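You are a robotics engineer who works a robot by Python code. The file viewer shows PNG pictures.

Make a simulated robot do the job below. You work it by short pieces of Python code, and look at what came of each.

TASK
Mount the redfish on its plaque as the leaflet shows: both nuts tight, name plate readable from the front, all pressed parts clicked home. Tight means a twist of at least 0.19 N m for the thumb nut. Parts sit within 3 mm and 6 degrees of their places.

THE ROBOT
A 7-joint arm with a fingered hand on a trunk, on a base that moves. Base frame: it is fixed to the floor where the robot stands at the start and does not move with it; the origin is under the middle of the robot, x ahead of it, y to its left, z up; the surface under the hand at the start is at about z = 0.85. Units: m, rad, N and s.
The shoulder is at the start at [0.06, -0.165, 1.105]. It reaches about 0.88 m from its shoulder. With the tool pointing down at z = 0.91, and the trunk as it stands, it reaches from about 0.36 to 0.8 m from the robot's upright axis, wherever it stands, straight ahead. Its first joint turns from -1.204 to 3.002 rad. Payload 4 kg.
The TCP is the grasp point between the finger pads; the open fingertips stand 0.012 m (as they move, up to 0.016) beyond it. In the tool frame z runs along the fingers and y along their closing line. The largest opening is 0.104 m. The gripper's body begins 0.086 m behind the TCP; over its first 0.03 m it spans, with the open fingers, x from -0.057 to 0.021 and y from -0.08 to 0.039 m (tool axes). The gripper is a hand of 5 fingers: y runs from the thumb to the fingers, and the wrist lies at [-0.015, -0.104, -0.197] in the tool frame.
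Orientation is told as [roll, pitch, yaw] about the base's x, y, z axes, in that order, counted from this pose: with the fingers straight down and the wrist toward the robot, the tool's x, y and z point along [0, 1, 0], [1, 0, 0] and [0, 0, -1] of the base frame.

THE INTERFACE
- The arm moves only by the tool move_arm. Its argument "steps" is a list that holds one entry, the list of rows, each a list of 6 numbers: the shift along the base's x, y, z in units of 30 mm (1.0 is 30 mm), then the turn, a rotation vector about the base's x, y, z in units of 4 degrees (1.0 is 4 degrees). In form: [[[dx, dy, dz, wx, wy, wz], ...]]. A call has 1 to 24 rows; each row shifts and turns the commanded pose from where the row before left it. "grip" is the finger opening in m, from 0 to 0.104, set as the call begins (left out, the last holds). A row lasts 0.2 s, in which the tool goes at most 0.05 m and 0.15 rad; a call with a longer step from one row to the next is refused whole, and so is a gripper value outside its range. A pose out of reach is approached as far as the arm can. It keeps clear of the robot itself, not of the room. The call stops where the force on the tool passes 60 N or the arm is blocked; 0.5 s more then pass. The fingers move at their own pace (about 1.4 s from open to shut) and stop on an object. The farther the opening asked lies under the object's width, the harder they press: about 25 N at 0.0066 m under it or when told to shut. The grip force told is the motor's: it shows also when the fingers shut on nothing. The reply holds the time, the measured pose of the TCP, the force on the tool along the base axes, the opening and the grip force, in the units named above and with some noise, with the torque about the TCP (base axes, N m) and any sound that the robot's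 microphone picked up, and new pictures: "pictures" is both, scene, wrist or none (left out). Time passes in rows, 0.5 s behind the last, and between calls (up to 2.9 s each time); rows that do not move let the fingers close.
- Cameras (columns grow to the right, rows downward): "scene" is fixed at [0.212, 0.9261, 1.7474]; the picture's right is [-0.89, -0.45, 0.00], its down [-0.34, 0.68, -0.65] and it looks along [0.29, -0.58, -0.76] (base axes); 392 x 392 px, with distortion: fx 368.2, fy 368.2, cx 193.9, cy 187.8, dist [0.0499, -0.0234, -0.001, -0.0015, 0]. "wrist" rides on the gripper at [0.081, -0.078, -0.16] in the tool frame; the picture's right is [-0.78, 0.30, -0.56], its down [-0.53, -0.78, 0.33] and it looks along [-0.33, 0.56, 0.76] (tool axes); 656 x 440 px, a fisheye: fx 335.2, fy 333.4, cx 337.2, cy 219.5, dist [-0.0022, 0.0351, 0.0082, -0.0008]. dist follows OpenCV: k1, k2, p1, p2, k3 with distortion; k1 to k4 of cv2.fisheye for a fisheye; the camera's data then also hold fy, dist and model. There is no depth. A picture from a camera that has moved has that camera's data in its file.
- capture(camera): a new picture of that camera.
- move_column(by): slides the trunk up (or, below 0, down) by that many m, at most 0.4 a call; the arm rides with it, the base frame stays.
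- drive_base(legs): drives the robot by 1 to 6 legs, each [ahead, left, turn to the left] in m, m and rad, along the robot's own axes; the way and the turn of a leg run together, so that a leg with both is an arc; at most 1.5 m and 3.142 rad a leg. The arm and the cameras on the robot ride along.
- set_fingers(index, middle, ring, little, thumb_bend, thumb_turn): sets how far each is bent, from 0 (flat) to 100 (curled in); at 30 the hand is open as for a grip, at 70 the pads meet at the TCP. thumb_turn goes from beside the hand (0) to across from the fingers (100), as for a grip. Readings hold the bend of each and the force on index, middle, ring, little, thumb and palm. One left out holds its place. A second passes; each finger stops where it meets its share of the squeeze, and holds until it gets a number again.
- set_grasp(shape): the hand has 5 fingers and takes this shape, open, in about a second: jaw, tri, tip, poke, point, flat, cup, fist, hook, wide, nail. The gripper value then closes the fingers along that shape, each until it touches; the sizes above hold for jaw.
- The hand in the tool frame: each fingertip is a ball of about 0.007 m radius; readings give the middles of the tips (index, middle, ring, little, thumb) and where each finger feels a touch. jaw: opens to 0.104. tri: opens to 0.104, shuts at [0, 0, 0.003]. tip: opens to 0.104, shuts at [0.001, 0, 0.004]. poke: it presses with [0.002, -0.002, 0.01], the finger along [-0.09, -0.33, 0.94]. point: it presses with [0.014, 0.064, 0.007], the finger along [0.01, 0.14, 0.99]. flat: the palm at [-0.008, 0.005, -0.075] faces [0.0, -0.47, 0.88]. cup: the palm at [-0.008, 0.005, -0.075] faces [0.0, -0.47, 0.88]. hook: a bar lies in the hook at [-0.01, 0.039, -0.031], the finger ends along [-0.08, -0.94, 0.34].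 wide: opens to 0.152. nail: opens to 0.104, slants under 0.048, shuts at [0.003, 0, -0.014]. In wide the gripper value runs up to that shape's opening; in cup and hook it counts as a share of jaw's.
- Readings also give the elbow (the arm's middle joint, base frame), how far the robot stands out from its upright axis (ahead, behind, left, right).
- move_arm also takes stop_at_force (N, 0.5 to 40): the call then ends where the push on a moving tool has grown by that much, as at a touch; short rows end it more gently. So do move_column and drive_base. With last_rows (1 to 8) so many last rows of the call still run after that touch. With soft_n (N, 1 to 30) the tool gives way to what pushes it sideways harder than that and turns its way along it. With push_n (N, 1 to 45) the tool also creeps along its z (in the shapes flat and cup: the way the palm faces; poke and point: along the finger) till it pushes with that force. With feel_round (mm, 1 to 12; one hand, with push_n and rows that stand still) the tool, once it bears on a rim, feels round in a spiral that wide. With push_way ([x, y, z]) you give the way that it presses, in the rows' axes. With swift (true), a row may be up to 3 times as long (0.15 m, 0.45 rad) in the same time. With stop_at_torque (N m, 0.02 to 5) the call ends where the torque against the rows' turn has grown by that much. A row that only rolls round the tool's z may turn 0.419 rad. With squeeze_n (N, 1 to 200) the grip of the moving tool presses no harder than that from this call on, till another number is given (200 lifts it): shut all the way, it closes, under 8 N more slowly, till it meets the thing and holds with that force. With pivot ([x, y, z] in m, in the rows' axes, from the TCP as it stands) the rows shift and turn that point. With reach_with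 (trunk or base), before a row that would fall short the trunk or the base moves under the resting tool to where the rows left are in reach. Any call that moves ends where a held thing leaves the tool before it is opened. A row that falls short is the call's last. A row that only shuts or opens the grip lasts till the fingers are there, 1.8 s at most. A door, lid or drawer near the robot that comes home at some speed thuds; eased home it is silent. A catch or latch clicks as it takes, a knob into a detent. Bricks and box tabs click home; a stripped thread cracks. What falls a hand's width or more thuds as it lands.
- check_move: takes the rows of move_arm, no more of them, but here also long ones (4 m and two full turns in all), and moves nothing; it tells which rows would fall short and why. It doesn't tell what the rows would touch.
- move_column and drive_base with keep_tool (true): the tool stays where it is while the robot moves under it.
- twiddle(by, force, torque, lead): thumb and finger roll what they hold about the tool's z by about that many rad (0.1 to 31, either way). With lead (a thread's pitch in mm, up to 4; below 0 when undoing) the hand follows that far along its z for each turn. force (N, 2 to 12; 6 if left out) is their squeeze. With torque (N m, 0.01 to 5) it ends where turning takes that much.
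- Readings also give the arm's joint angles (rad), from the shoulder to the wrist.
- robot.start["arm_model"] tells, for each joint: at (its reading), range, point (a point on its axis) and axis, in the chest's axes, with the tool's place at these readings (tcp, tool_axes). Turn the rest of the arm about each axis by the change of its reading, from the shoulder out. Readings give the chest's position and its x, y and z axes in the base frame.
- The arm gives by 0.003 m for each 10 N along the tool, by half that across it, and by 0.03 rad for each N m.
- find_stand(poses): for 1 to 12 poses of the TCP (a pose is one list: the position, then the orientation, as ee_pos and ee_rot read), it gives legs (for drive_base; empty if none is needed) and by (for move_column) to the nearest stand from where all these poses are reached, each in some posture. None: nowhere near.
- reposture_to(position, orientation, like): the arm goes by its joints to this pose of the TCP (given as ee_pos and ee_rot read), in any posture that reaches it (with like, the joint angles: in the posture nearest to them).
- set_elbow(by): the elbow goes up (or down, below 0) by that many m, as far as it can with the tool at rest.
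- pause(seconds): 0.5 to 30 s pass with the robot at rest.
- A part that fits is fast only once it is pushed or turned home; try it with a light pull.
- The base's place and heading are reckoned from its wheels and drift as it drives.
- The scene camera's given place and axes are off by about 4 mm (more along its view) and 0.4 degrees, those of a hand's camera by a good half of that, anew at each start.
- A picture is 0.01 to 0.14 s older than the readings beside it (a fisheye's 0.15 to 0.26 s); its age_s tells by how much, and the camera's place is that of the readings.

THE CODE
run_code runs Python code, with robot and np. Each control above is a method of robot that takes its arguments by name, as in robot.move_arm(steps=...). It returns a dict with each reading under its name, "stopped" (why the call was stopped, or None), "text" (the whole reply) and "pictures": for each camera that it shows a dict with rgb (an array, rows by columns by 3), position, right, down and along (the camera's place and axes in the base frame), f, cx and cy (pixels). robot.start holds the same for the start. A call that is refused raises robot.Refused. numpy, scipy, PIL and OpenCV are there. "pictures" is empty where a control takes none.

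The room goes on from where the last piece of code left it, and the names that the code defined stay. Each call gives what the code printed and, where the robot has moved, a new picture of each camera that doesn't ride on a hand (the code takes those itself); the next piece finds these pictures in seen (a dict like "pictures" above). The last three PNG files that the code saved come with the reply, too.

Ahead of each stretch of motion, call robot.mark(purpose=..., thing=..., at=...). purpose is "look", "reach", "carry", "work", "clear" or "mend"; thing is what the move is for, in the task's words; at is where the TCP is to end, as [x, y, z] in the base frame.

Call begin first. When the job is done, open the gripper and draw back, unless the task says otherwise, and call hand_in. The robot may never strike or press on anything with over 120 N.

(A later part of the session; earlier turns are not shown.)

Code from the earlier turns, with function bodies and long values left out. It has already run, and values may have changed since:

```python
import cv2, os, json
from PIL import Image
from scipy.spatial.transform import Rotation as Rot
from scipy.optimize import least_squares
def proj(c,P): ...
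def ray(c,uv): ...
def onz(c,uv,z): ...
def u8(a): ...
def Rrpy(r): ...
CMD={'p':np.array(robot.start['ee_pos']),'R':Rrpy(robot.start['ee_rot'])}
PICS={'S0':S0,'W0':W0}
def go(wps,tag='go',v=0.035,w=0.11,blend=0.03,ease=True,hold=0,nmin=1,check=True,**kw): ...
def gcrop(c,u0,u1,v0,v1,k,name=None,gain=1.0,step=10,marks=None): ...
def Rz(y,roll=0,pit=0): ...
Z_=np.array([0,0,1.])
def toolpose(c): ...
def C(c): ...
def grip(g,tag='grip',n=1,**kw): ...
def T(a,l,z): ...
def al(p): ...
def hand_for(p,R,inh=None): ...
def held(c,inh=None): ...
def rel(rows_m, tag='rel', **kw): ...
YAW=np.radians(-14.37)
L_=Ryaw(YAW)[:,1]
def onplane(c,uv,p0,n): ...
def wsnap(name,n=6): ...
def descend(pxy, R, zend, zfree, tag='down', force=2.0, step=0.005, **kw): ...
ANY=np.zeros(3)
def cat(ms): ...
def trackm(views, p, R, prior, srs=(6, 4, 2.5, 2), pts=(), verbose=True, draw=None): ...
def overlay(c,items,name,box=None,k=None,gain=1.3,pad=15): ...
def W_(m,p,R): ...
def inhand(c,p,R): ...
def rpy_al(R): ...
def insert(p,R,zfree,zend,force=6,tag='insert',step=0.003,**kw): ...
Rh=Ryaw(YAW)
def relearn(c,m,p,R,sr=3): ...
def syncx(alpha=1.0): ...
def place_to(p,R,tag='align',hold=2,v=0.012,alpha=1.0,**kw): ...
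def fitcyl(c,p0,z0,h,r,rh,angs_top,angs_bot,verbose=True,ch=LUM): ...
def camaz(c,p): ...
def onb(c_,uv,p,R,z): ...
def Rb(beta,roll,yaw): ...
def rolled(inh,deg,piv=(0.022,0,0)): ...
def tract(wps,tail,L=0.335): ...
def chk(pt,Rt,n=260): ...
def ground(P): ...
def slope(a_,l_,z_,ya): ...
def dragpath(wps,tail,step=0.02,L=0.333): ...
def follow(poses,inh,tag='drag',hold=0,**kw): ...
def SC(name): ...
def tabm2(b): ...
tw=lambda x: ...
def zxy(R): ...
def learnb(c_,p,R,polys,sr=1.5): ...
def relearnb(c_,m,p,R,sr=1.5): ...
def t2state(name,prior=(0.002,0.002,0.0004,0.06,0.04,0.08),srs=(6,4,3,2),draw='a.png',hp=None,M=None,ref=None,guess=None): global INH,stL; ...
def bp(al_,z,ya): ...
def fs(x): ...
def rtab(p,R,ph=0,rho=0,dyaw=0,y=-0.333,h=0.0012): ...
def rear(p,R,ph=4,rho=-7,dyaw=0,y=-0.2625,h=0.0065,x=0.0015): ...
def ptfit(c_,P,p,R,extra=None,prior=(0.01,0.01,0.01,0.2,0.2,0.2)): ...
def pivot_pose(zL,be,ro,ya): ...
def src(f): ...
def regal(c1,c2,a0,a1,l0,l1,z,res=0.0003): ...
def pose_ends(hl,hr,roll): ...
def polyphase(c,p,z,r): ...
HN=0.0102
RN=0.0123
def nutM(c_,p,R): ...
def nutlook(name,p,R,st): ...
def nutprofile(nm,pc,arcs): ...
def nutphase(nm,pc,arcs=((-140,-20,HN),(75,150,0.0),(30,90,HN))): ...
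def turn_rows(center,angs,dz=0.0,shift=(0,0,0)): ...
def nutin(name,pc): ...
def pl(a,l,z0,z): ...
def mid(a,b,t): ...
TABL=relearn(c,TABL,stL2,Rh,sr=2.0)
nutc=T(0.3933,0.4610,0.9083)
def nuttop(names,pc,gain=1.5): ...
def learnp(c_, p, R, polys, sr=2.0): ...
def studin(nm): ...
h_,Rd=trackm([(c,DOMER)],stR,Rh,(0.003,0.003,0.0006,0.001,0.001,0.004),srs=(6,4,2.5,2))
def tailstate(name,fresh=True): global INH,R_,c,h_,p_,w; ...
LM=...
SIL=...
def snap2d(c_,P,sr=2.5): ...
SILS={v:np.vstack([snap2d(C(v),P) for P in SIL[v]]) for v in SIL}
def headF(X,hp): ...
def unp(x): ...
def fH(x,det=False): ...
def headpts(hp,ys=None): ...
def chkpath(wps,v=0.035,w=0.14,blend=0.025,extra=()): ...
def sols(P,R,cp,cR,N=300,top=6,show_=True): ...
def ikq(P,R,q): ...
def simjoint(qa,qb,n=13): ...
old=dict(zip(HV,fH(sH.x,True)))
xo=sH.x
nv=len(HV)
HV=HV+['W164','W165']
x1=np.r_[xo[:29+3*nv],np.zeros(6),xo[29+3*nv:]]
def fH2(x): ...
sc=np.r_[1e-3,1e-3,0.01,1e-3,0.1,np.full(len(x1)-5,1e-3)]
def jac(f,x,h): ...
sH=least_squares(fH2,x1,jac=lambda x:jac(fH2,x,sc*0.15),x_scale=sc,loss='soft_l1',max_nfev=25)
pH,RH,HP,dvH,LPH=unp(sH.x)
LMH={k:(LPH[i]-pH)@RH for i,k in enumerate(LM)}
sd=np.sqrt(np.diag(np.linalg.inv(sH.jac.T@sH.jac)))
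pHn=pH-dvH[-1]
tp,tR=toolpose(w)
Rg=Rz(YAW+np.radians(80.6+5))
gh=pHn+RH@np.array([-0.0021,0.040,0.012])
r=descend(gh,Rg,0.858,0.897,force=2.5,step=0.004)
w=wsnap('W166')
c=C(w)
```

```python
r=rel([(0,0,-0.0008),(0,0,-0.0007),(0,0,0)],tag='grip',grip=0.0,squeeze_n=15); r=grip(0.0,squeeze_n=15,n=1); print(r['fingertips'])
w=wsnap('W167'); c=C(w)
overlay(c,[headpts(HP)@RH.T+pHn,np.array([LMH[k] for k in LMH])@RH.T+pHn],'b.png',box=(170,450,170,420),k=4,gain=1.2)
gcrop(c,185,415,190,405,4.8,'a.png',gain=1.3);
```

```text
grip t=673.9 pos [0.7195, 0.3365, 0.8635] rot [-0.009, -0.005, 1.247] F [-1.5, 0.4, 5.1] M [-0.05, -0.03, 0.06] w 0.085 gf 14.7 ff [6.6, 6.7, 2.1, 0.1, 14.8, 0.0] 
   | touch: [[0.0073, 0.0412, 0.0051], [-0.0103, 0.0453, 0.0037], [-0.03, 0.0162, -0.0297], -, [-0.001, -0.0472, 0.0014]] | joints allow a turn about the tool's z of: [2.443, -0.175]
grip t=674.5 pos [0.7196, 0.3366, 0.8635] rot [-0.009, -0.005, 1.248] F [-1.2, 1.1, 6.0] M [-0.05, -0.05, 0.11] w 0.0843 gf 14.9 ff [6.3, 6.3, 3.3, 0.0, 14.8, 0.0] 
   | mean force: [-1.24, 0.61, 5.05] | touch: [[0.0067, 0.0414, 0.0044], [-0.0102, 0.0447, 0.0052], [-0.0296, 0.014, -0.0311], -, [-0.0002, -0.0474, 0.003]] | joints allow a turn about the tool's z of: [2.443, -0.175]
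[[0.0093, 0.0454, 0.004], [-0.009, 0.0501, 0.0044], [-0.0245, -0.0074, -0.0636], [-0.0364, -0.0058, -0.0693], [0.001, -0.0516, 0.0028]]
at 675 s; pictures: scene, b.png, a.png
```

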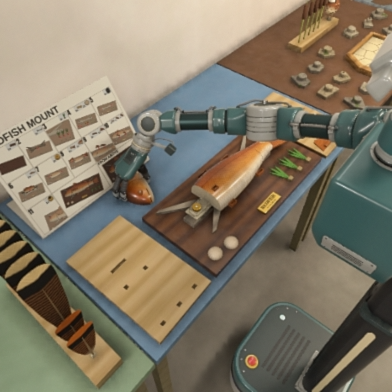

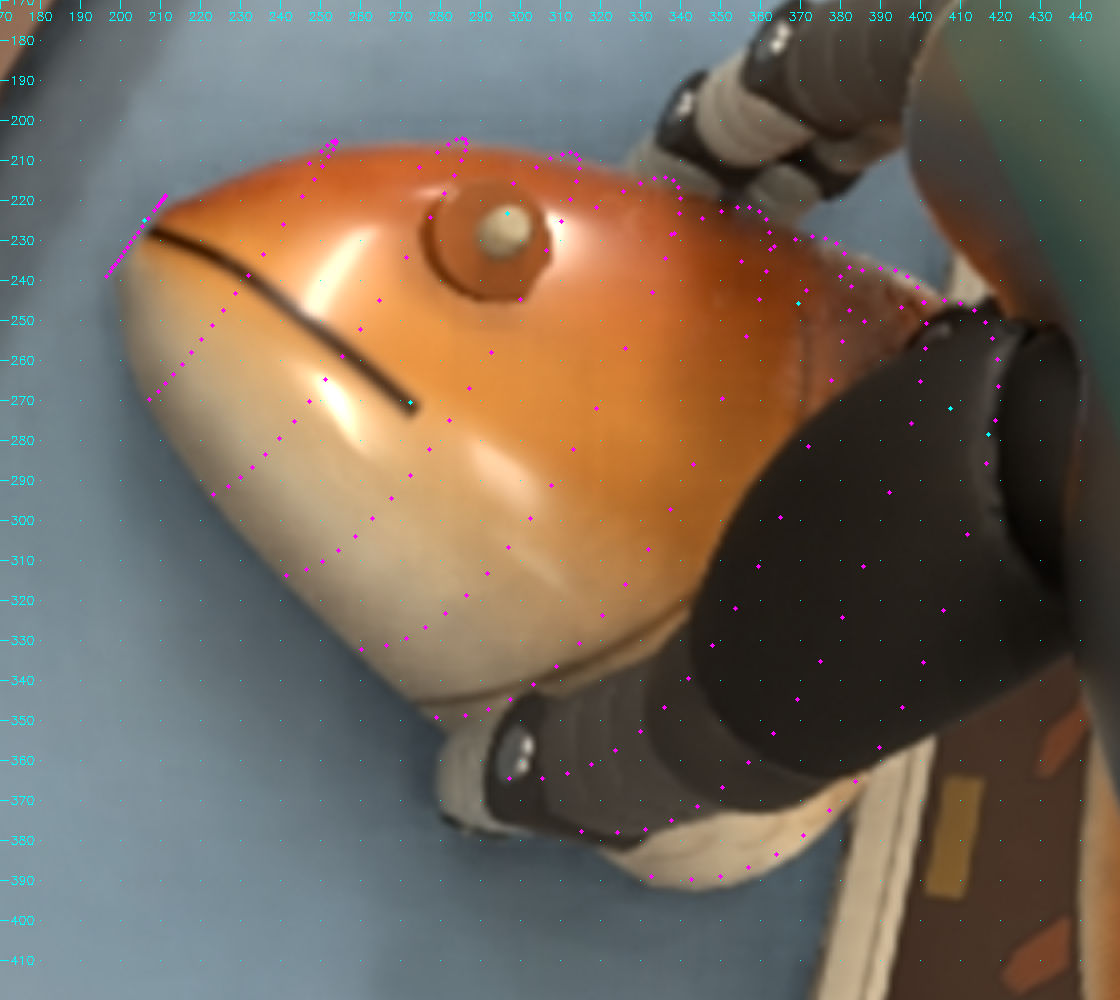

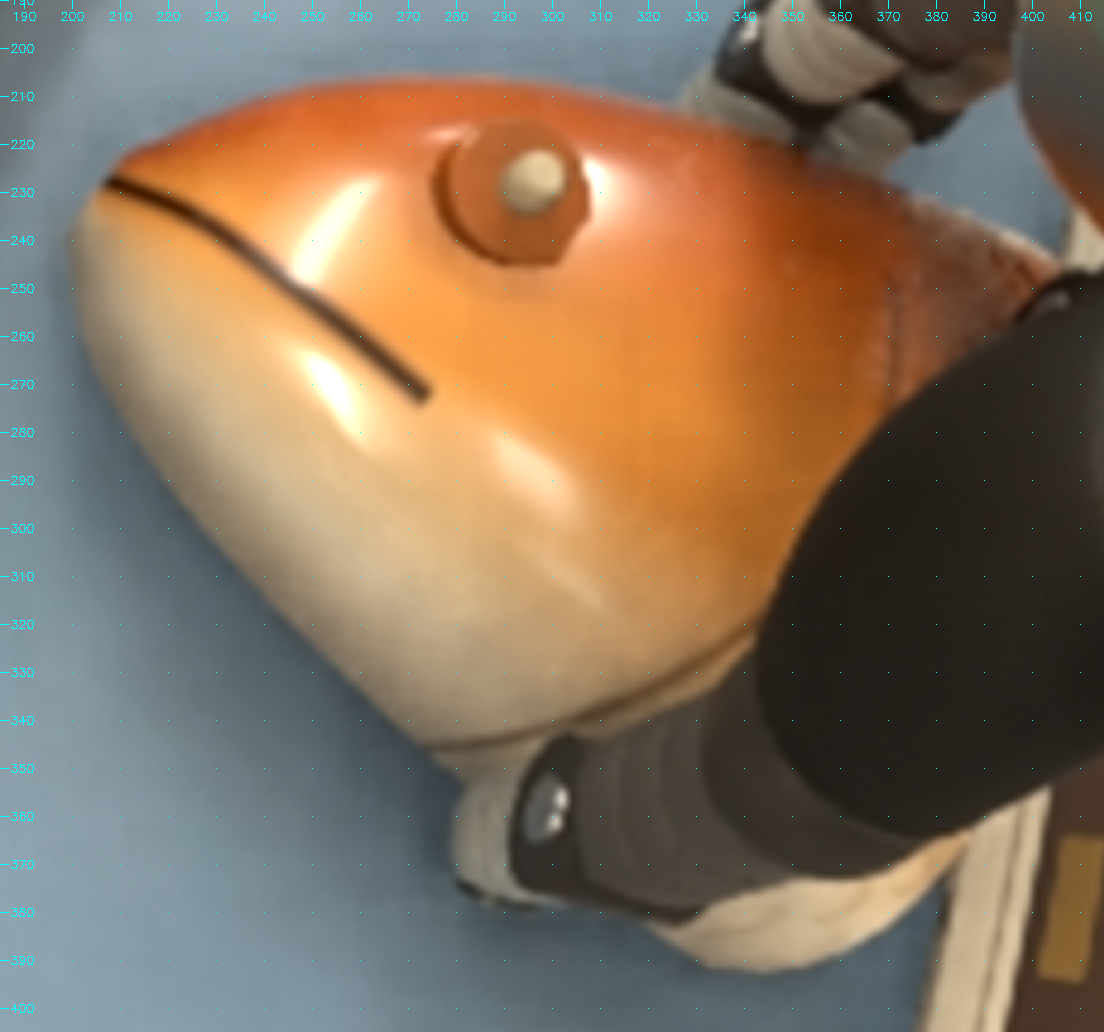

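```python
def headfit(c_,lm,sil,p,R,prior,snap=True):
    S=np.vstack([snap2d(c_,P,1.5) for P in sil]) if snap else sil; V=ray(c_,S); cp_=np.array(c_['position']); pr=np.array(prior)
    def f(x):
        pp=p+R@x[:3]; RR=R@Rot.from_rotvec(x[3:]).as_matrix(); zz=pp[2]+np.linspace(-0.008,0.056,180); t=(zz[None,:]-cp_[2])/V[:,2:3]
        F=headF((cp_+t[...,None]*V[:,None,:]-pp)@RR,HP).min(1)
        return np.r_[F/0.0004,np.concatenate([(proj(c_,pp+RR@LMH[k])-np.array(uv))/0.7 for k,uv in lm.items()]),x/pr]
    s=least_squares(f,np.zeros(6),jac=lambda x:jac(f,x,np.r_[[1e-4]*3,[2e-3]*3]),x_scale=pr,loss='soft_l1'); x=s.x; print('res',s.fun.round(1))
    return p+R@x[:3],R@Rot.from_rotvec(x[3:]).as_matrix(),S
sil=[[(211,222),(225,214.5),(240,209),(260,206),(285,206),(305,208),(322,212)],[(372,230),(385,235),(400,243)],[(199.5,240),(202,256),(210,275),(224,296),(242,316),(262,336),(277,350)],[(322,385),(330,390.5),(342,392.5),(355,390.5),(368,383),(380,372)]]
p_,R_,S=headfit(c,{'peg':(297.3,225.7),'mend':(274,272.7),'mnose':(206.3,227.7)},sil,pHn,RH,(0.003,0.003,0.0007,0.003,0.003,0.01))
print(al(p_),rpy_al(R_)); INH=inhand(w,p_,R_); INH0=INH; print(INH[0])
def onhead(c_,uv,p,R):
    V=ray(c_,uv); cp_=np.array(c_['position']); zz=p[2]+np.linspace(0.056,-0.004,600); t=(zz[None,:]-cp_[2])/V[:,2:3]; X=cp_+t[...,None]*V[:,None,:]; F=headF((X-p)@R,HP)
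    i=np.where((F<0).any(1),(F<0).argmax(1),F.argmin(1)); return X[np.arange(len(V)),i]
def curvem(c_,P,p,R,sr=1.5,s=0.6):
    P=snap2d(c_,P,sr); X=onhead(c_,P,p,R); Tn=np.gradient(P,axis=0); Tn/=np.linalg.norm(Tn,axis=1)[:,None]
    T3=np.array([onz(c_,u+t,x[2])-x for u,t,x in zip(P,Tn,X)]); T3/=np.linalg.norm(T3,axis=1)[:,None]
    return dict(X=(X-p)@R,T=T3@R,ch=np.tile(ANY,(len(P),1)).astype(float),s=np.full(len(P),s))
HEADM=cat([curvem(c,P,p_,R_) for P in sil]+[curvem(c,[(215,232),(226,237.5),(236,244),(258,261.5),(269,271)],p_,R_,0.7),curvem(c,[(280,346.5),(292,345),(316,337.5),(330,330)],p_,R_,0.7),curvem(c,[(278,219),(275,228),(278,238),(285,243.5),(295,245.5),(303,241)],p_,R_,0.7)])
HEADM=relearn(c,HEADM,p_,R_,sr=1.2)
placeH=None
robot.mark(purpose="carry",thing="head",at=[float(x) for x in T(0.39,0.462,0.914)])
r=rel([(0,0,0.003),(0,0,0.004),(0,0,0.005),(0,0,0),(0,0,0)],tag='lift'); print(r['fingertips'])
w=wsnap('W168'); c=C(w)
p_,R_=trackm([(c,HEADM)],*held(w,INH0),(0.002,0.002,0.002,0.05,0.05,0.03),srs=(8,5,3,2)); print(al(p_),rpy_al(R_),zxy(R_) if False else '')
overlay(c,[W_(HEADM,p_,R_)],'b.png',box=(170,450,170,420),k=4);
```

```text
res [-0.2 -0.5  1.1 -0.5 -0.   0.3 -0.5  1.4 -0.  -1.7 -0.3  0.2 -0.1 -0.3  0.  -0.4  0.1  0.4  0.4  0.1 -0.1  0.2  0.2  0.6  0.4 -1.1  1.1  0.6 -0.5 -0.4 -0.4
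  0.1 -0.1  0.2 -0.3]
[0.6551 0.4981 0.8501] [-0.   0.  80.5]
[-0.0412 -0.0023  0.0143]
lift t=675.9 pos [0.7194, 0.3365, 0.8739] rot [-0.006, -0.005, 1.244] F [-0.2, -1.5, -0.9] M [-0.01, 0.02, 0.0] w 0.0843 gf 14.6 ff [6.8, 7.1, 0.2, 0.1, 14.1, 0.0] 
   | mean force: [0.15, 0.04, -0.75] | touch: [[0.0068, 0.0415, 0.0054], [-0.0095, 0.044, 0.004], -, -, [-0.0007, -0.0468, 0.0033]] | joints allow a turn about the tool's z of: [2.443, -0.175]
[[0.0093, 0.0454, 0.004], [-0.009, 0.0501, 0.0044], [-0.0249, -0.0051, -0.0649], [-0.0376, -0.0058, -0.0697], [0.0003, -0.0523, 0.0033]]
  fit [ 0.5 -0.1 -0.4] [0.2 0.2 0.3] sd [0.2 0.2 0.5] [0.4 0.4 0.2] n 37/38 med 0.09 p90 0.42
[0.6543 0.5003 0.8599] [ 0.3  0.2 80.7]
at 676 s; pictures: scene, b.png
```

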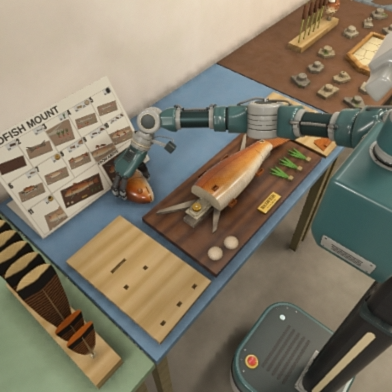

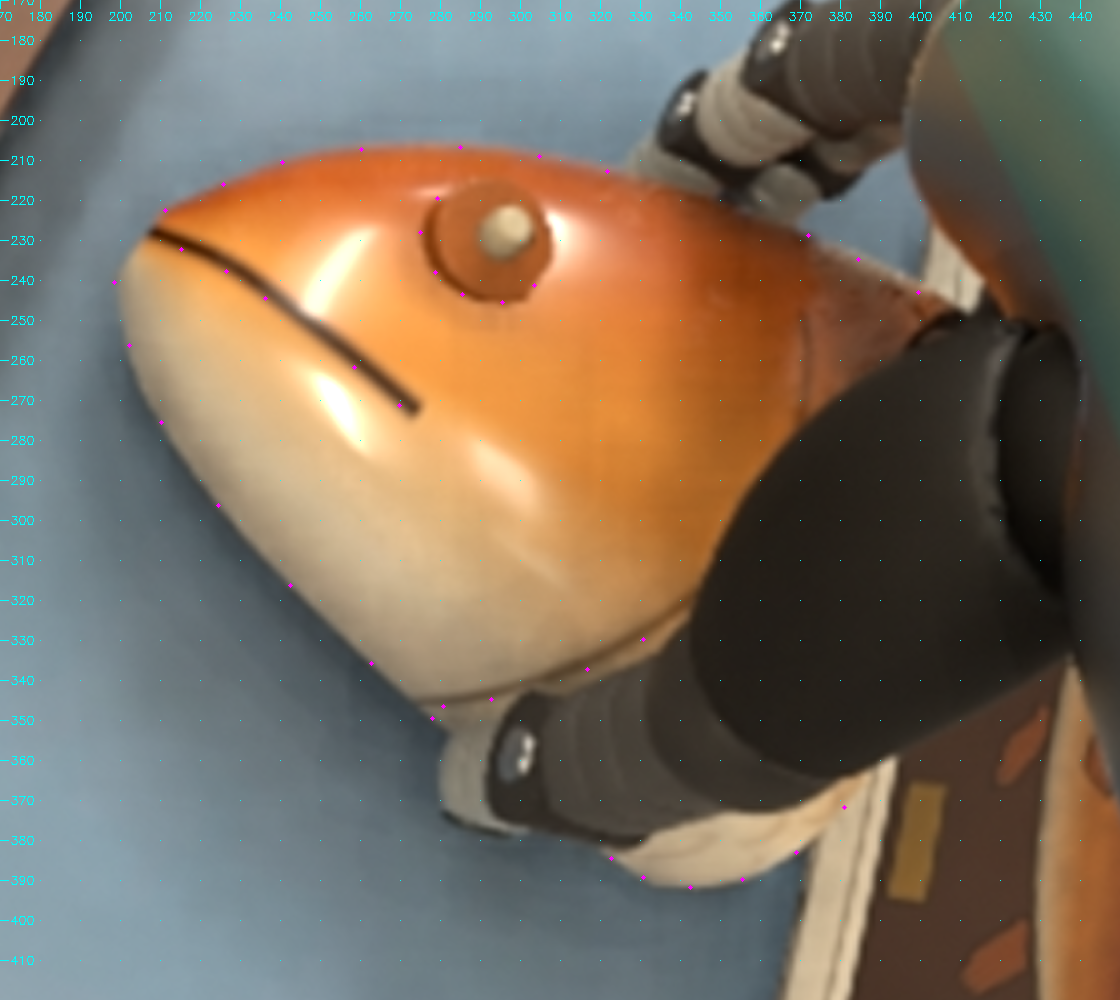

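```python
INH=inhand(w,p_,R_); INH0=INH
c39=C('W139'); c44=C('W144'); c64=C('W164')
i1=gcrop(c39,250,400,330,440,4.5,gain=1.3); i2=gcrop(c44,190,340,170,280,4.5,gain=1.5); i3=gcrop(c64,60,230,175,285,3.97,gain=1.2); i4=gcrop(C('W148'),250,400,330,440,4.5,gain=1.3)
def pad(im): o=np.zeros((495,675,3),np.uint8); o[:min(495,im.shape[0]),:min(675,im.shape[1])]=im[:495,:675]; return o
Image.fromarray(np.vstack([np.hstack([pad(i1),pad(i2)]),np.hstack([pad(i3),pad(i4)])])).save('a.png')
```

```text
at 676 s; pictures: a.png
```

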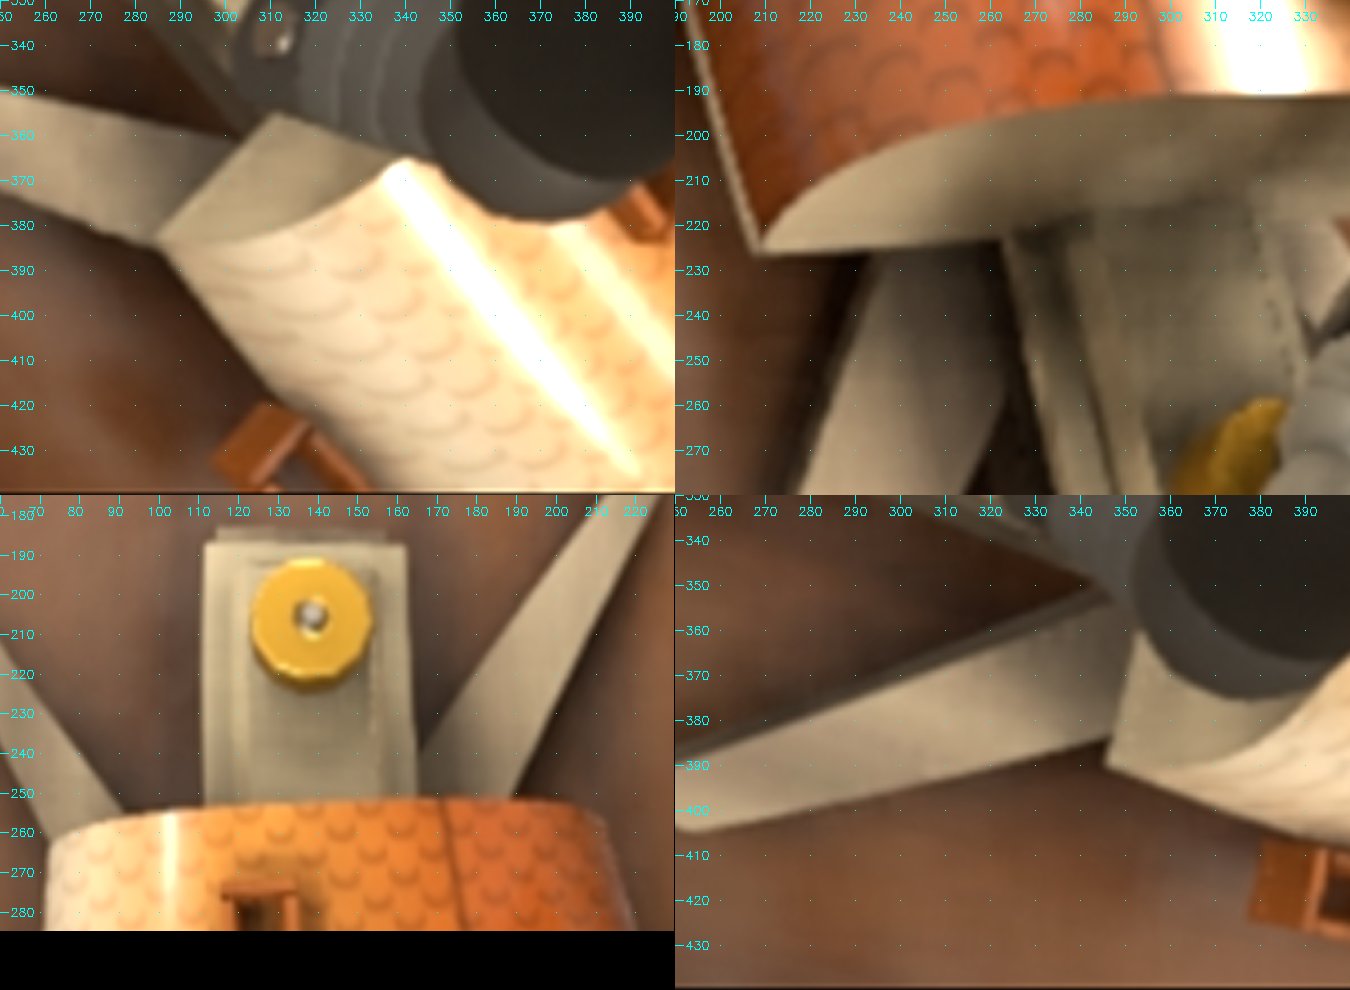

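```python
for zb in (0.8975,0.8985):
    print(zb)
    for nm,uv in (('W139',(284.2,383.5)),('W148',(345.3,390.5))):
        hh,_=trackm([(C(nm),TABL)],nutc,Rh,(0.003,0.003,0.0001,0.001,0.001,0.001),srs=(6,4,2.5,2),verbose=False); print(nm,al(onz(C(nm),uv,zb)-hh)*1e3,al(hh))
    fl=onz(c44,(262.5,223),zb); print('W144 far corner - flange far edge at face',al(onz(c44,(207.3,226.5),zb)-fl)*1e3,al(fl))
n64,_,_,_=fitcyl(c64,nutc,0.9083,HN,RN,0.003,range(0,360,15),camaz(c64,nutc)+np.arange(-60,61,15))
print('W164 flange',al(onz(c64,np.array([(111.5,187.5),(162.3,187.5),(112.3,250),(165.3,248)]),0.9007)-n64)*1e3)
print('top edge',al(onz(c64,np.array([(120,253.5),(140,252),(160,251.3)]),0.9455)-n64)*1e3)
print('side',al(onz(c64,np.array([(72,263),(212.5,258)]),0.915)-n64)*1e3, al(c64['position']))
for yv in (-0.040,-0.041,-0.042):
    print(yv,(1e3*al(np.array([onplane(c44,u,fl*0+T(0.3925,0.4612,0)+yv*L_,L_) for u in [(209,224.5),(220,212),(235,203),(255,197),(280,192.5),(300,191),(330,191)]])-T(0.3925,0.4612,0.898))).round(1)[:,[0,2]].tolist())
```

```text
0.8975
W139 [-52.02   -42.6614 -10.8002] [0.3937 0.4607 0.9083]
W148 [-52.2914 -42.3394 -10.7962] [0.3935 0.4606 0.9083]
W144 far corner - flange far edge at face [36.1116 -0.2616  0.    ] [0.4157 0.4195 0.8975]
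0.8985
W139 [-52.2834 -42.2696  -9.8002] [0.3937 0.4607 0.9083]
W148 [-52.3764 -41.6339  -9.7962] [0.3935 0.4606 0.9083]
W144 far corner - flange far edge at face [35.9145 -0.2602  0.    ] [0.4161 0.4199 0.8985]
cyl [0.3926 0.4654 0.9083] h 0.0003 r 0.0125 rh 0.0029 med 0.32
W164 flange [[-22.5123  19.6963  -7.6   ]
 [ 21.8381  20.2651  -7.6   ]
 [-21.7377 -33.4686  -7.6   ]
 [ 21.8318 -33.4168  -7.6   ]]
top edge [[-14.8389 -47.8822  37.2   ]
 [ -1.2169 -47.3854  37.2   ]
 [ 12.5722 -47.4566  37.2   ]]
side [[-51.8659 -45.8654   6.7   ]
 [ 57.5031 -47.0802   6.7   ]] [0.3818 0.3599 1.1722]
-0.04 [[60.7, 8.6], [59.2, 27.2], [54.6, 38.5], [46.4, 45.1], [34.8, 49.8], [24.1, 51.2], [5.1, 50.8]]
-0.041 [[59.8, 5.6], [58.4, 24.6], [53.6, 36.0], [45.3, 42.8], [33.5, 47.6], [22.7, 49.0], [3.3, 48.6]]
-0.042 [[59.0, 2.7], [57.5, 21.9], [52.7, 33.6], [44.2, 40.5], [32.2, 45.3], [21.2, 46.8], [1.5, 46.3]]
at 676 s; pictures: none, as the robot has not moved
```

```python
c48=C('W148'); s48,_=trackm([(c48,TABL)],nutc,Rh,(0.003,0.003,0.0001,0.001,0.001,0.001),srs=(6,4,2.5,2),verbose=False)
OFFH=T(0.0028,-0.0412,0.9007-0.9083)
tp,tR=toolpose(w); pt,Rt_=hand_for(s48+OFFH+0.012*Z_,Rh)
im=gcrop(c48,130,450,180,440,3.8,gain=1.3)
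Xh=headpts(HP)@Rh.T+s48+OFFH+0.012*Z_
for u in proj(c48,Xh): cv2.circle(im,(int((u[0]-130)*3.8),int((u[1]-180)*3.8)),2,(255,0,255),-1)
Image.fromarray(im).save('a.png')
print(al(pt),rpy_al(Rt_@Rrpy((0,0,0)).T))
```

```text
[0.3944 0.4609 0.927 ] [-0.6 -0.4  5. ]
at 676 s; pictures: a.png
```

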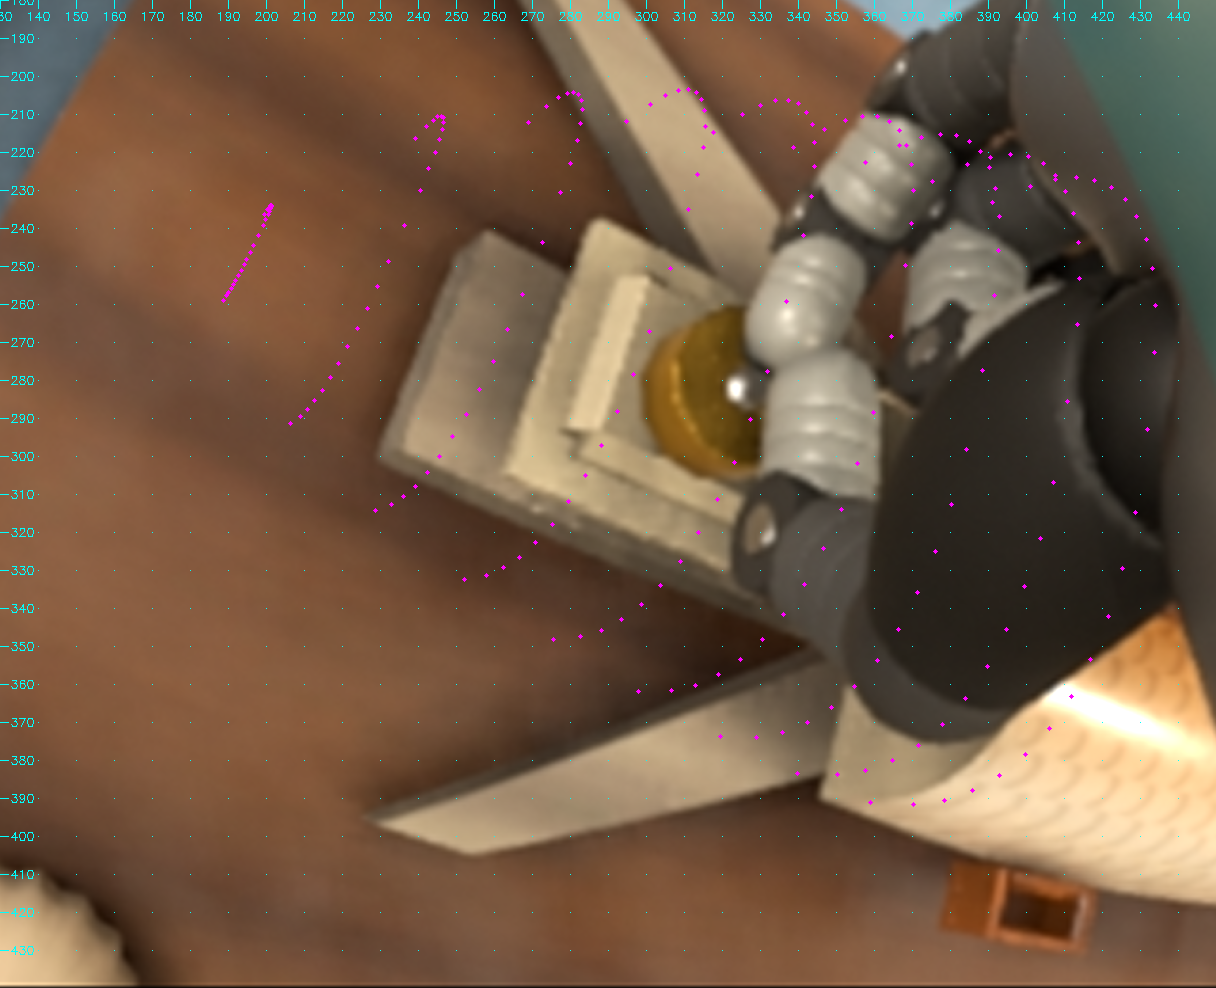

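```python
zw=0.8835-0.9083; zb=0.8985-0.9083; zs_=0.9105-0.9083
FRONTR=learnp(c48,s48,Rh,[([(232,396.5),(253,404.5)],('z',zw),4),([(256,404.5),(305,393)],('z',zw),6),([(358,395),(380,403)],('z',zb),4),([(420,414),(445,418)],('z',zb),3),([(380.7,407),(377.7,423)],('z',zb),3),([(378,424.5),(390,427)],('y',-0.0742),2),([(392,427.5),(414,430.3)],('z',zs_),3),([(418.3,415),(415.3,429)],('z',zs_),2),([(282,196),(270,180)],('z',zw),2),([(305,195),(294,180)],('z',zw),2)])
overlay(c48,[W_(FRONTR,s48,Rh)],'a.png',box=(200,460,170,440),k=3.6)
stL=T(0.3930,0.4610,0.9083); placeH=stL+OFFH
pt,Rt_=hand_for(placeH+0.030*Z_+0.006*L_,Rh)
syncx(0.5); p0=CMD['p'].copy(); R0_=CMD['R'].copy()
wps=[(p0+T(-0.004,0,0.04),None),(T(0.57,0.495,0.952),Rz(YAW+np.radians(60))),(T(0.47,0.478,0.955),Rt_),(pt,Rt_)]
print(chkpath(wps,v=0.022,w=0.11,blend=0.02,extra=[[0,-0.2,-1.2,0,0,0]]))
r=go(wps,tag='carry',v=0.022,w=0.11,blend=0.02,hold=2)
def headstate(name,fresh=True,srs=(6,4,2.5,2)):
    global INH,w,c,p_,R_,h_
    w=wsnap(name) if fresh else PICS[name]; c=C(w)
    p_,R_=trackm([(c,HEADM)],*held(w,INH),(0.0015,0.0015,0.001,0.03,0.02,0.02),srs=(4,2.5,2)); INH=inhand(w,p_,R_)
    h_,Rd=trackm([(c,FRONTR)],h_,Rh,(0.003,0.003,0.0006,0.001,0.001,0.002),srs=srs)
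    print('head - place',(al(p_-(h_+OFFH))*1e3).round(1),rpy_al(R_),al(h_))
    overlay(c,[W_(HEADM,p_,R_),W_(FRONTR,h_,Rd)],'b.png',box=(170,450,170,440),k=3.7)
h_=stL.copy(); headstate('W169')
```

```text
(21, 'every row is in reach')
carry t=681.0 pos [0.4961, 0.3514, 0.9435] rot [-0.014, -0.003, -0.162] F [-0.7, -0.1, -1.1] M [-0.05, 0.07, -0.01] w 0.0844 gf 14.9 ff [6.8, 7.0, 0.1, 0.0, 13.9, 0.1] 
   | mean force: [-0.06, -0.06, -1.06] | touch: [[0.0071, 0.0411, 0.0053], [-0.0105, 0.0448, 0.0041], -, -, [-0.0018, -0.0477, 0.004]] | joints allow a turn about the tool's z of: [1.396, -4.363]
   err [-1.5 -3.5 -1.5] [-0.16  0.3   0.08]
  fit [ 0.2  0.1 -0.2] [ 0.4 -0.1  0.2] sd [0.3 0.3 0.5] [0.5 0.4 0.3] n 31/38 med 0.22 p90 1.15
  fit [-1.1  0.1 -0. ] [-0. -0.  0.] sd [0.1 0.4 0.5] [0.1 0.1 0.1] n 24/25 med 0.13 p90 0.34
head - place [ 0.7  2.6 28.9] [0.2 0.1 0.3] [0.3919 0.4611 0.9083]
at 681 s; pictures: scene, a.png, b.png
```

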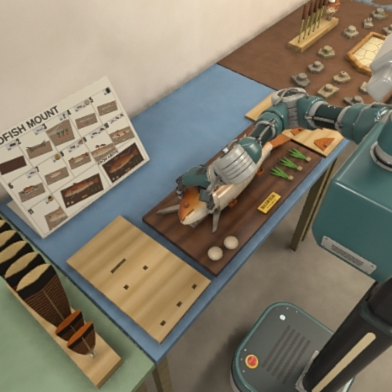

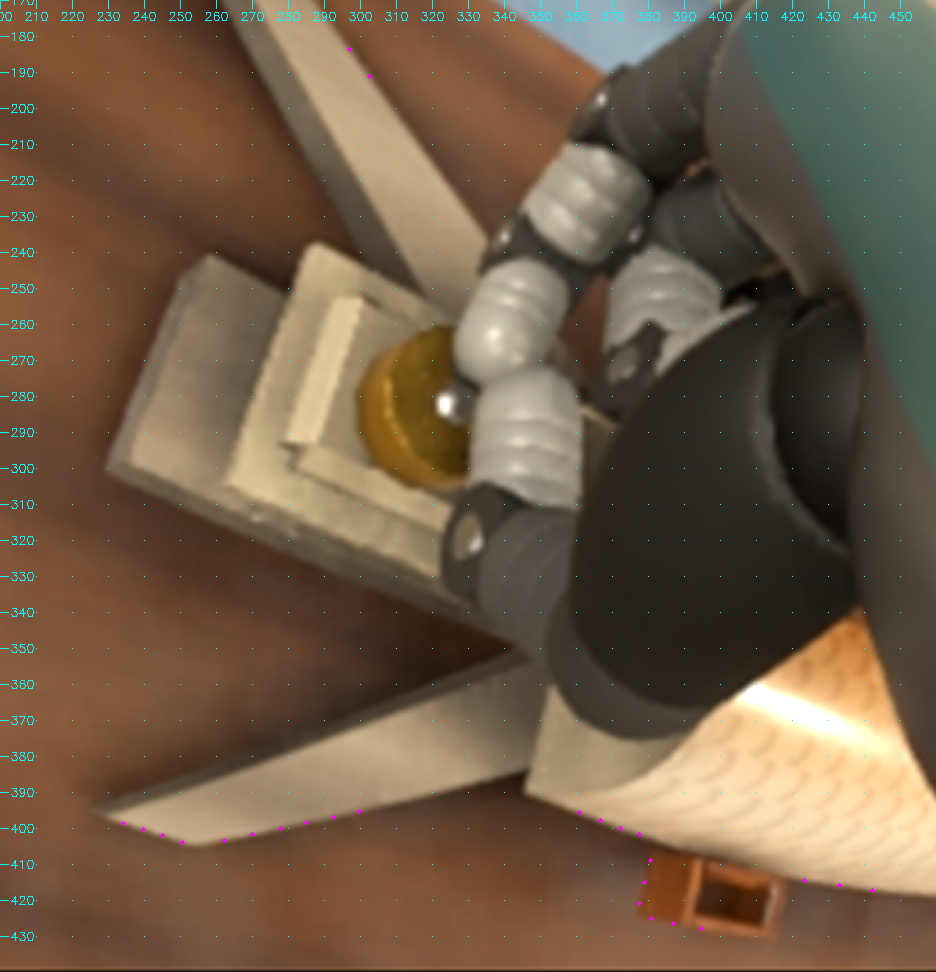

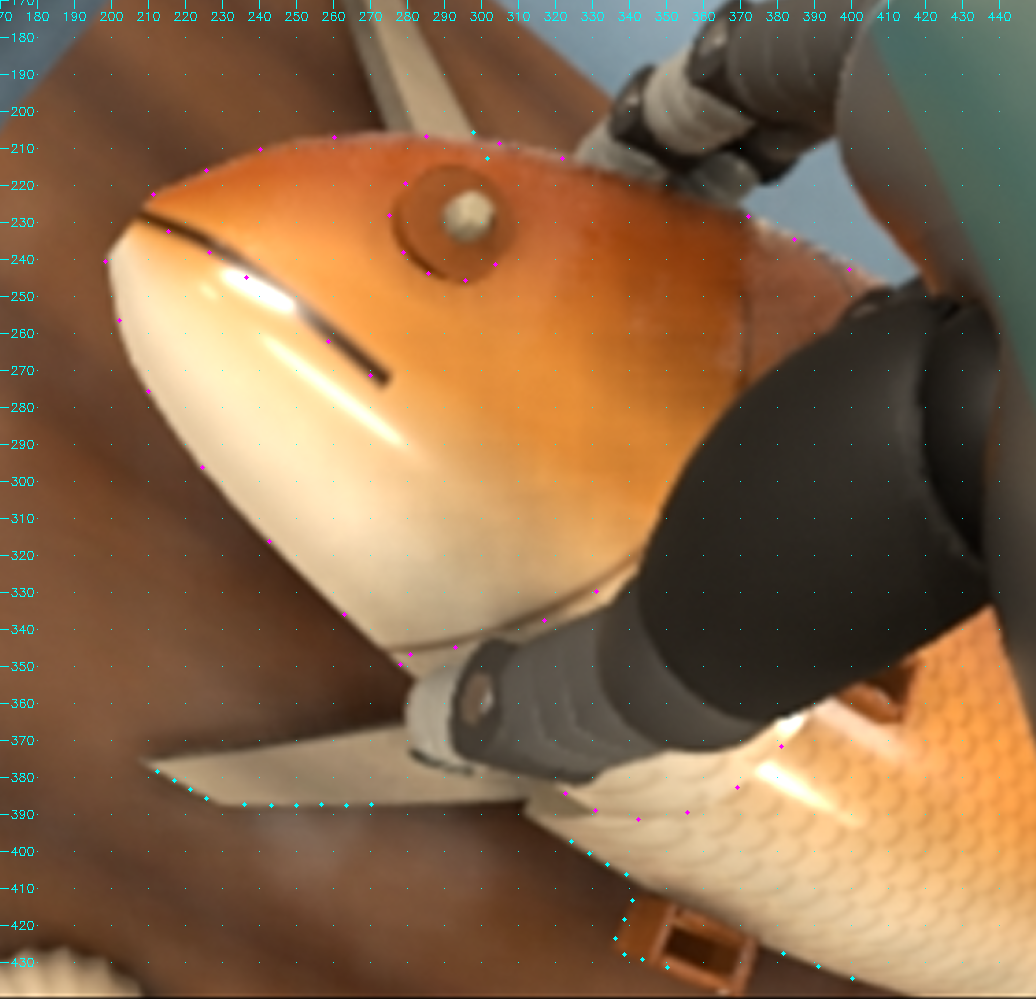

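```python
uvf=proj(c,W_(FRONTR,h_,Rh)); FRONTR={k:v[uvf[:,1]>300] for k,v in FRONTR.items()}
r=place_to(h_+OFFH+0.0115*Z_+0.0007*L_,Rh,alpha=0.6,hold=2,v=0.008,stop_at_force=6)
headstate('W170',srs=(4,2.5,2))
```

```text
align t=682.5 pos [0.4966, 0.3517, 0.9257] rot [-0.014, -0.002, -0.172] F [0.3, -0.9, -0.7] M [0.02, -0.03, -0.01] w 0.0832 gf 15.2 ff [6.5, 7.2, 0.0, 0.0, 13.9, 0.0] 
   | mean force: [0.07, 0.09, -1.05] | touch: [[0.008, 0.0406, 0.0039], [-0.01, 0.0451, 0.0036], -, -, [-0.0014, -0.0471, 0.003]] | joints allow a turn about the tool's z of: [1.396, -4.363]
   err [ 1.4  1.6 -0.8] [ 0.16  0.15 -0.27]
  fit [-1.3 -1.2 -1.1] [-0.   0.3 -0.8] sd [0.3 0.3 0.7] [0.5 0.5 0.3] n 32/38 med 0.25 p90 1.02
  fit [0.6 0.1 0.1] [-0. -0.  0.] sd [0.1 0.4 0.5] [0.1 0.1 0.1] n 22/23 med 0.15 p90 0.64
head - place [-1.8  1.5  9.7] [ 0.2  0.6 -1. ] [0.3925 0.4612 0.9083]
at 683 s; pictures: scene, b.png
```

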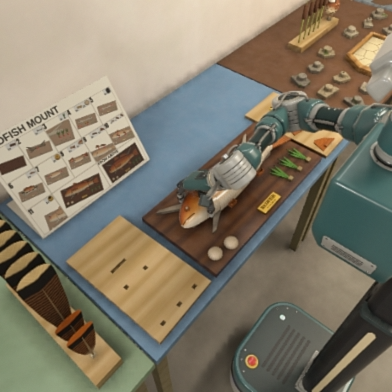

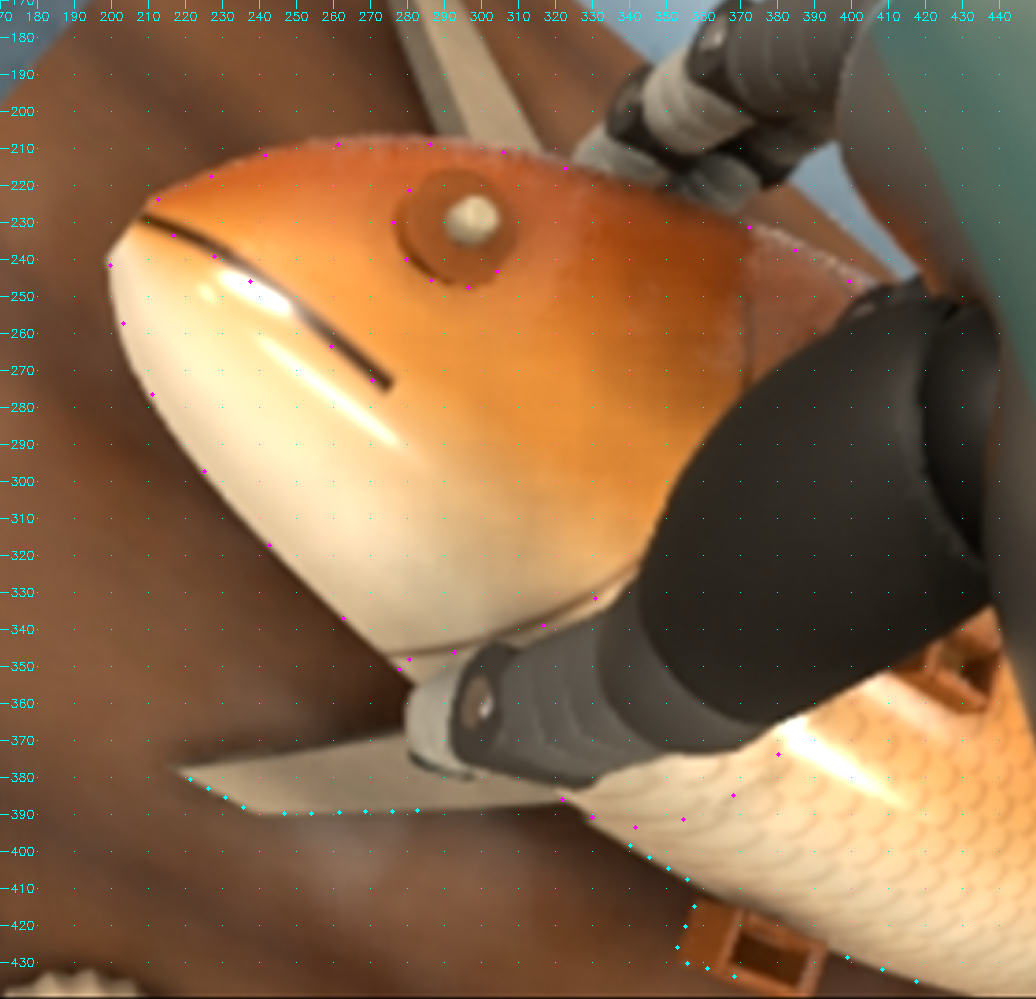

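```python
uvh_=proj(c,W_(HEADM,p_,R_)); HEADM={k:v[~((uvh_[:,1]>365)&(uvh_[:,0]>315))] for k,v in HEADM.items()}
w69=PICS['W169']
p9,R9=trackm([(C(w69),HEADM)],*held(w69,INH0),(0.0015,0.0015,0.001,0.03,0.02,0.02),srs=(4,2.5,2))
HEADM2=relearn(C(w69),{**HEADM,'ch':HEADM['ch']*0},p9,R9,sr=1.5); INH=inhand(w69,p9,R9); HEADM=HEADM2
headstate('W170',False,srs=(2.5,2))
Image.fromarray(u8(cv2.resize(np.stack([w69['rgb'].mean(2),w['rgb'].mean(2),w['rgb'].mean(2)],-1)[180:420,180:440],None,fx=4,fy=4,interpolation=cv2.INTER_CUBIC)*1.2)).save('a.png')
gcrop(c,300,400,360,420,10,'c.png',gain=1.0);
```

```text
fit [-0.3 -1.1 -0.4] [-0.6  0.2 -0.5] sd [0.4 0.3 0.8] [0.5 0.5 0.4] n 30/32 med 0.31 p90 1.06
  fit [-0.8 -0.2 -0.4] [ 0.6  0.1 -0.2] sd [0.4 0.4 0.7] [0.6 0.5 0.3] n 22/23 med 0.10 p90 0.30
  fit [0.  0.  0.1] [-0. -0.  0.] sd [0.1 0.4 0.5] [0.1 0.1 0.1] n 22/23 med 0.16 p90 0.64
head - place [-1.9  1.2 10.1] [-0.1  0.6 -1.1] [0.3925 0.4612 0.9084]
at 683 s; pictures: b.png, a.png, c.png
```

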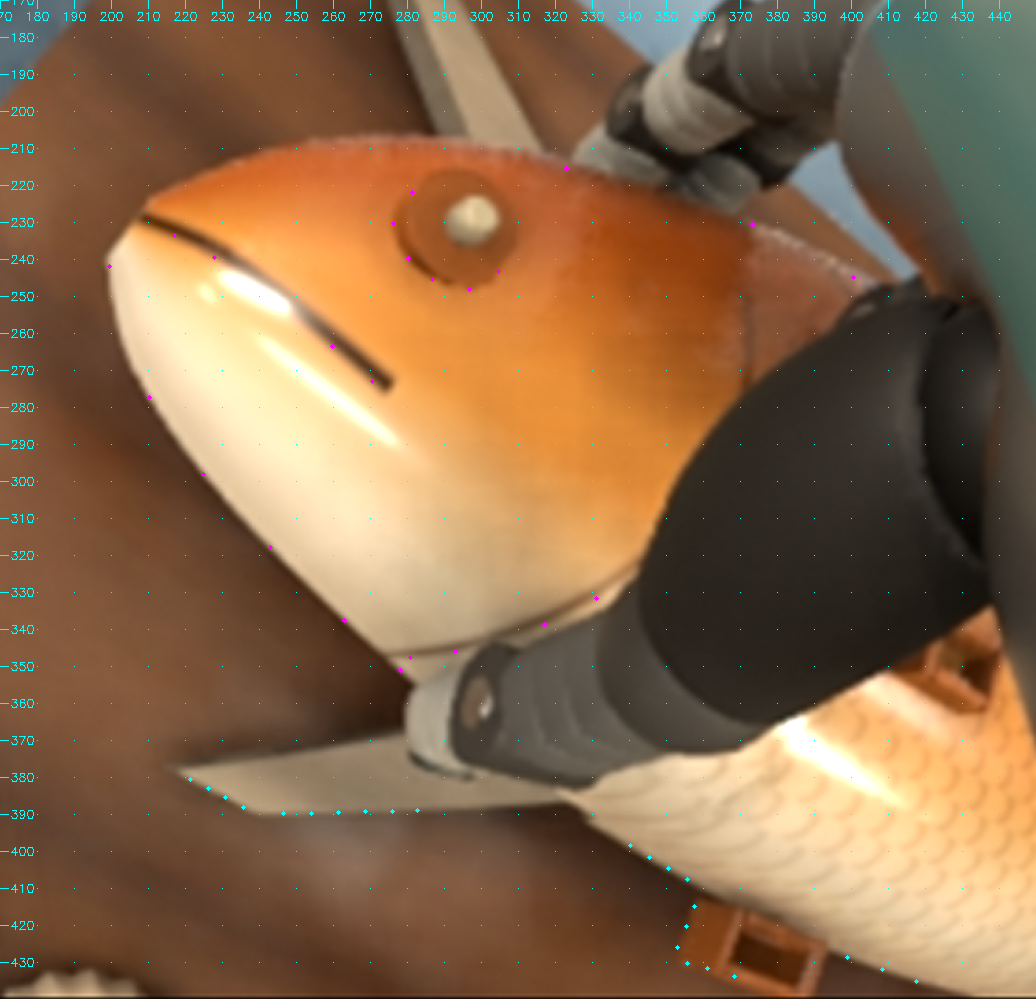

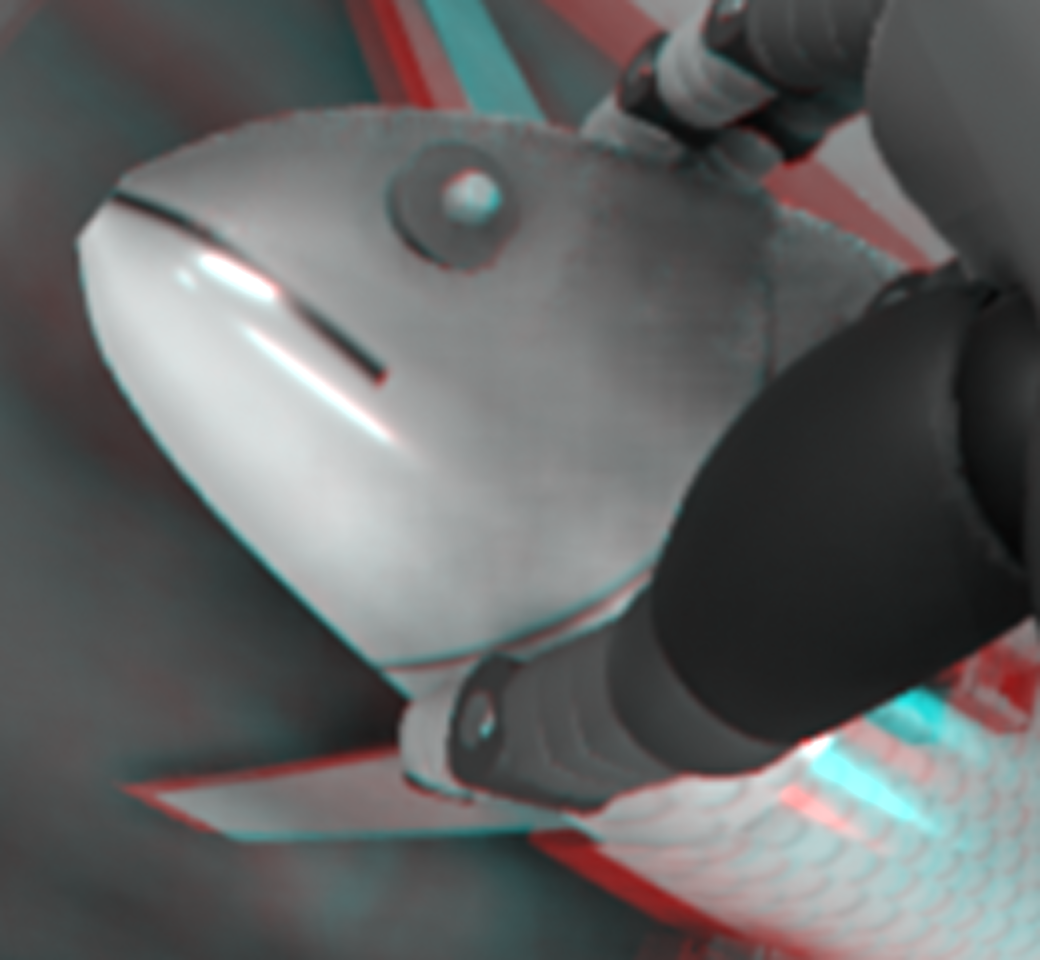

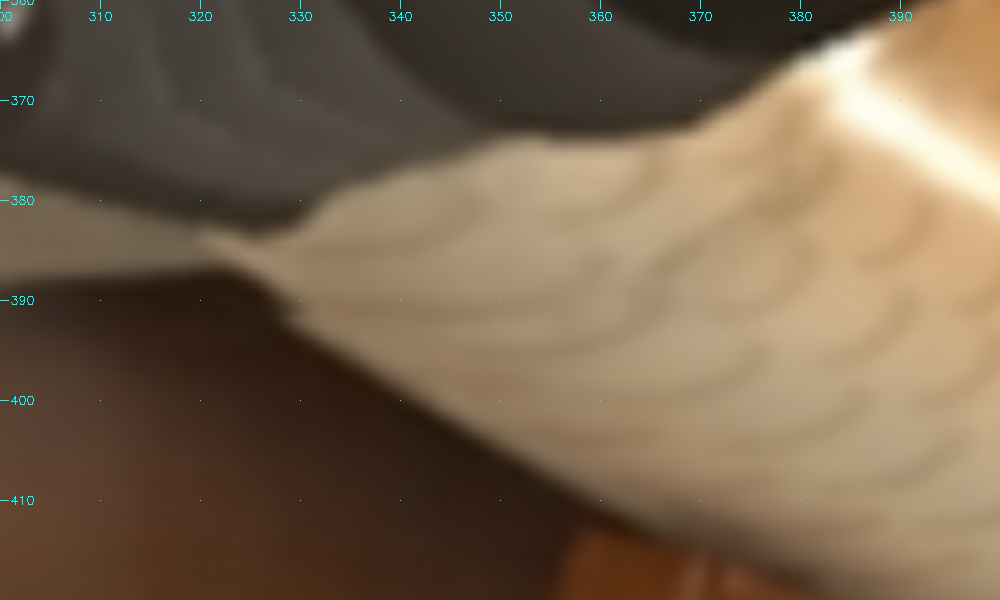

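```python
pl_=h_+OFFH
robot.mark(purpose="work",thing="head",at=[float(x) for x in hand_for(pl_,Rh)[0]])
r=insert(pl_+T(-0.0004,0.0003,0),Rb(0,0.2,-0.2),0.0085,-0.007,force=14,step=0.002,squeeze_n=20)
headstate('W171',srs=(4,2.5,2))
```

```text
insert t=684.9 pos [0.4978, 0.3507, 0.9192] rot [-0.006, -0.022, -0.152] F [-1.5, -0.1, 1.5] M [0.05, -0.1, 0.13] w 0.0823 gf 19.9 ff [8.6, 9.0, 0.0, 0.0, 18.6, 0.1] STOP:stopped in row 9: the force on the tool changed by as much as was asked; the commanded pose now lies on the row's line, as far along as the tool got
   | touch: [[0.0077, 0.039, 0.005], [-0.01, 0.044, 0.004], -, -, [-0.0015, -0.0486, 0.0026]] | joints allow a turn about the tool's z of: [1.396, -4.363] | stopped in row 9: the force on the tool changed by as much as was asked; the commanded pose now lies on the row's line, as far along as the tool got
  fit [-0.5 -1.5 -0. ] [ 0.2  0.  -0.3] sd [0.4 0.4 0.7] [0.6 0.5 0.3] n 21/23 med 0.12 p90 0.84
  fit [0.3 0.2 0.3] [-0.  -0.  -0.1] sd [0.1 0.4 0.5] [0.1 0.1 0.1] n 20/23 med 0.23 p90 0.45
head - place [-0.3 -1.5  2.7] [ 0.6 -0.4 -0.3] [0.3928 0.4614 0.9087]
at 685 s; pictures: scene, b.png
```

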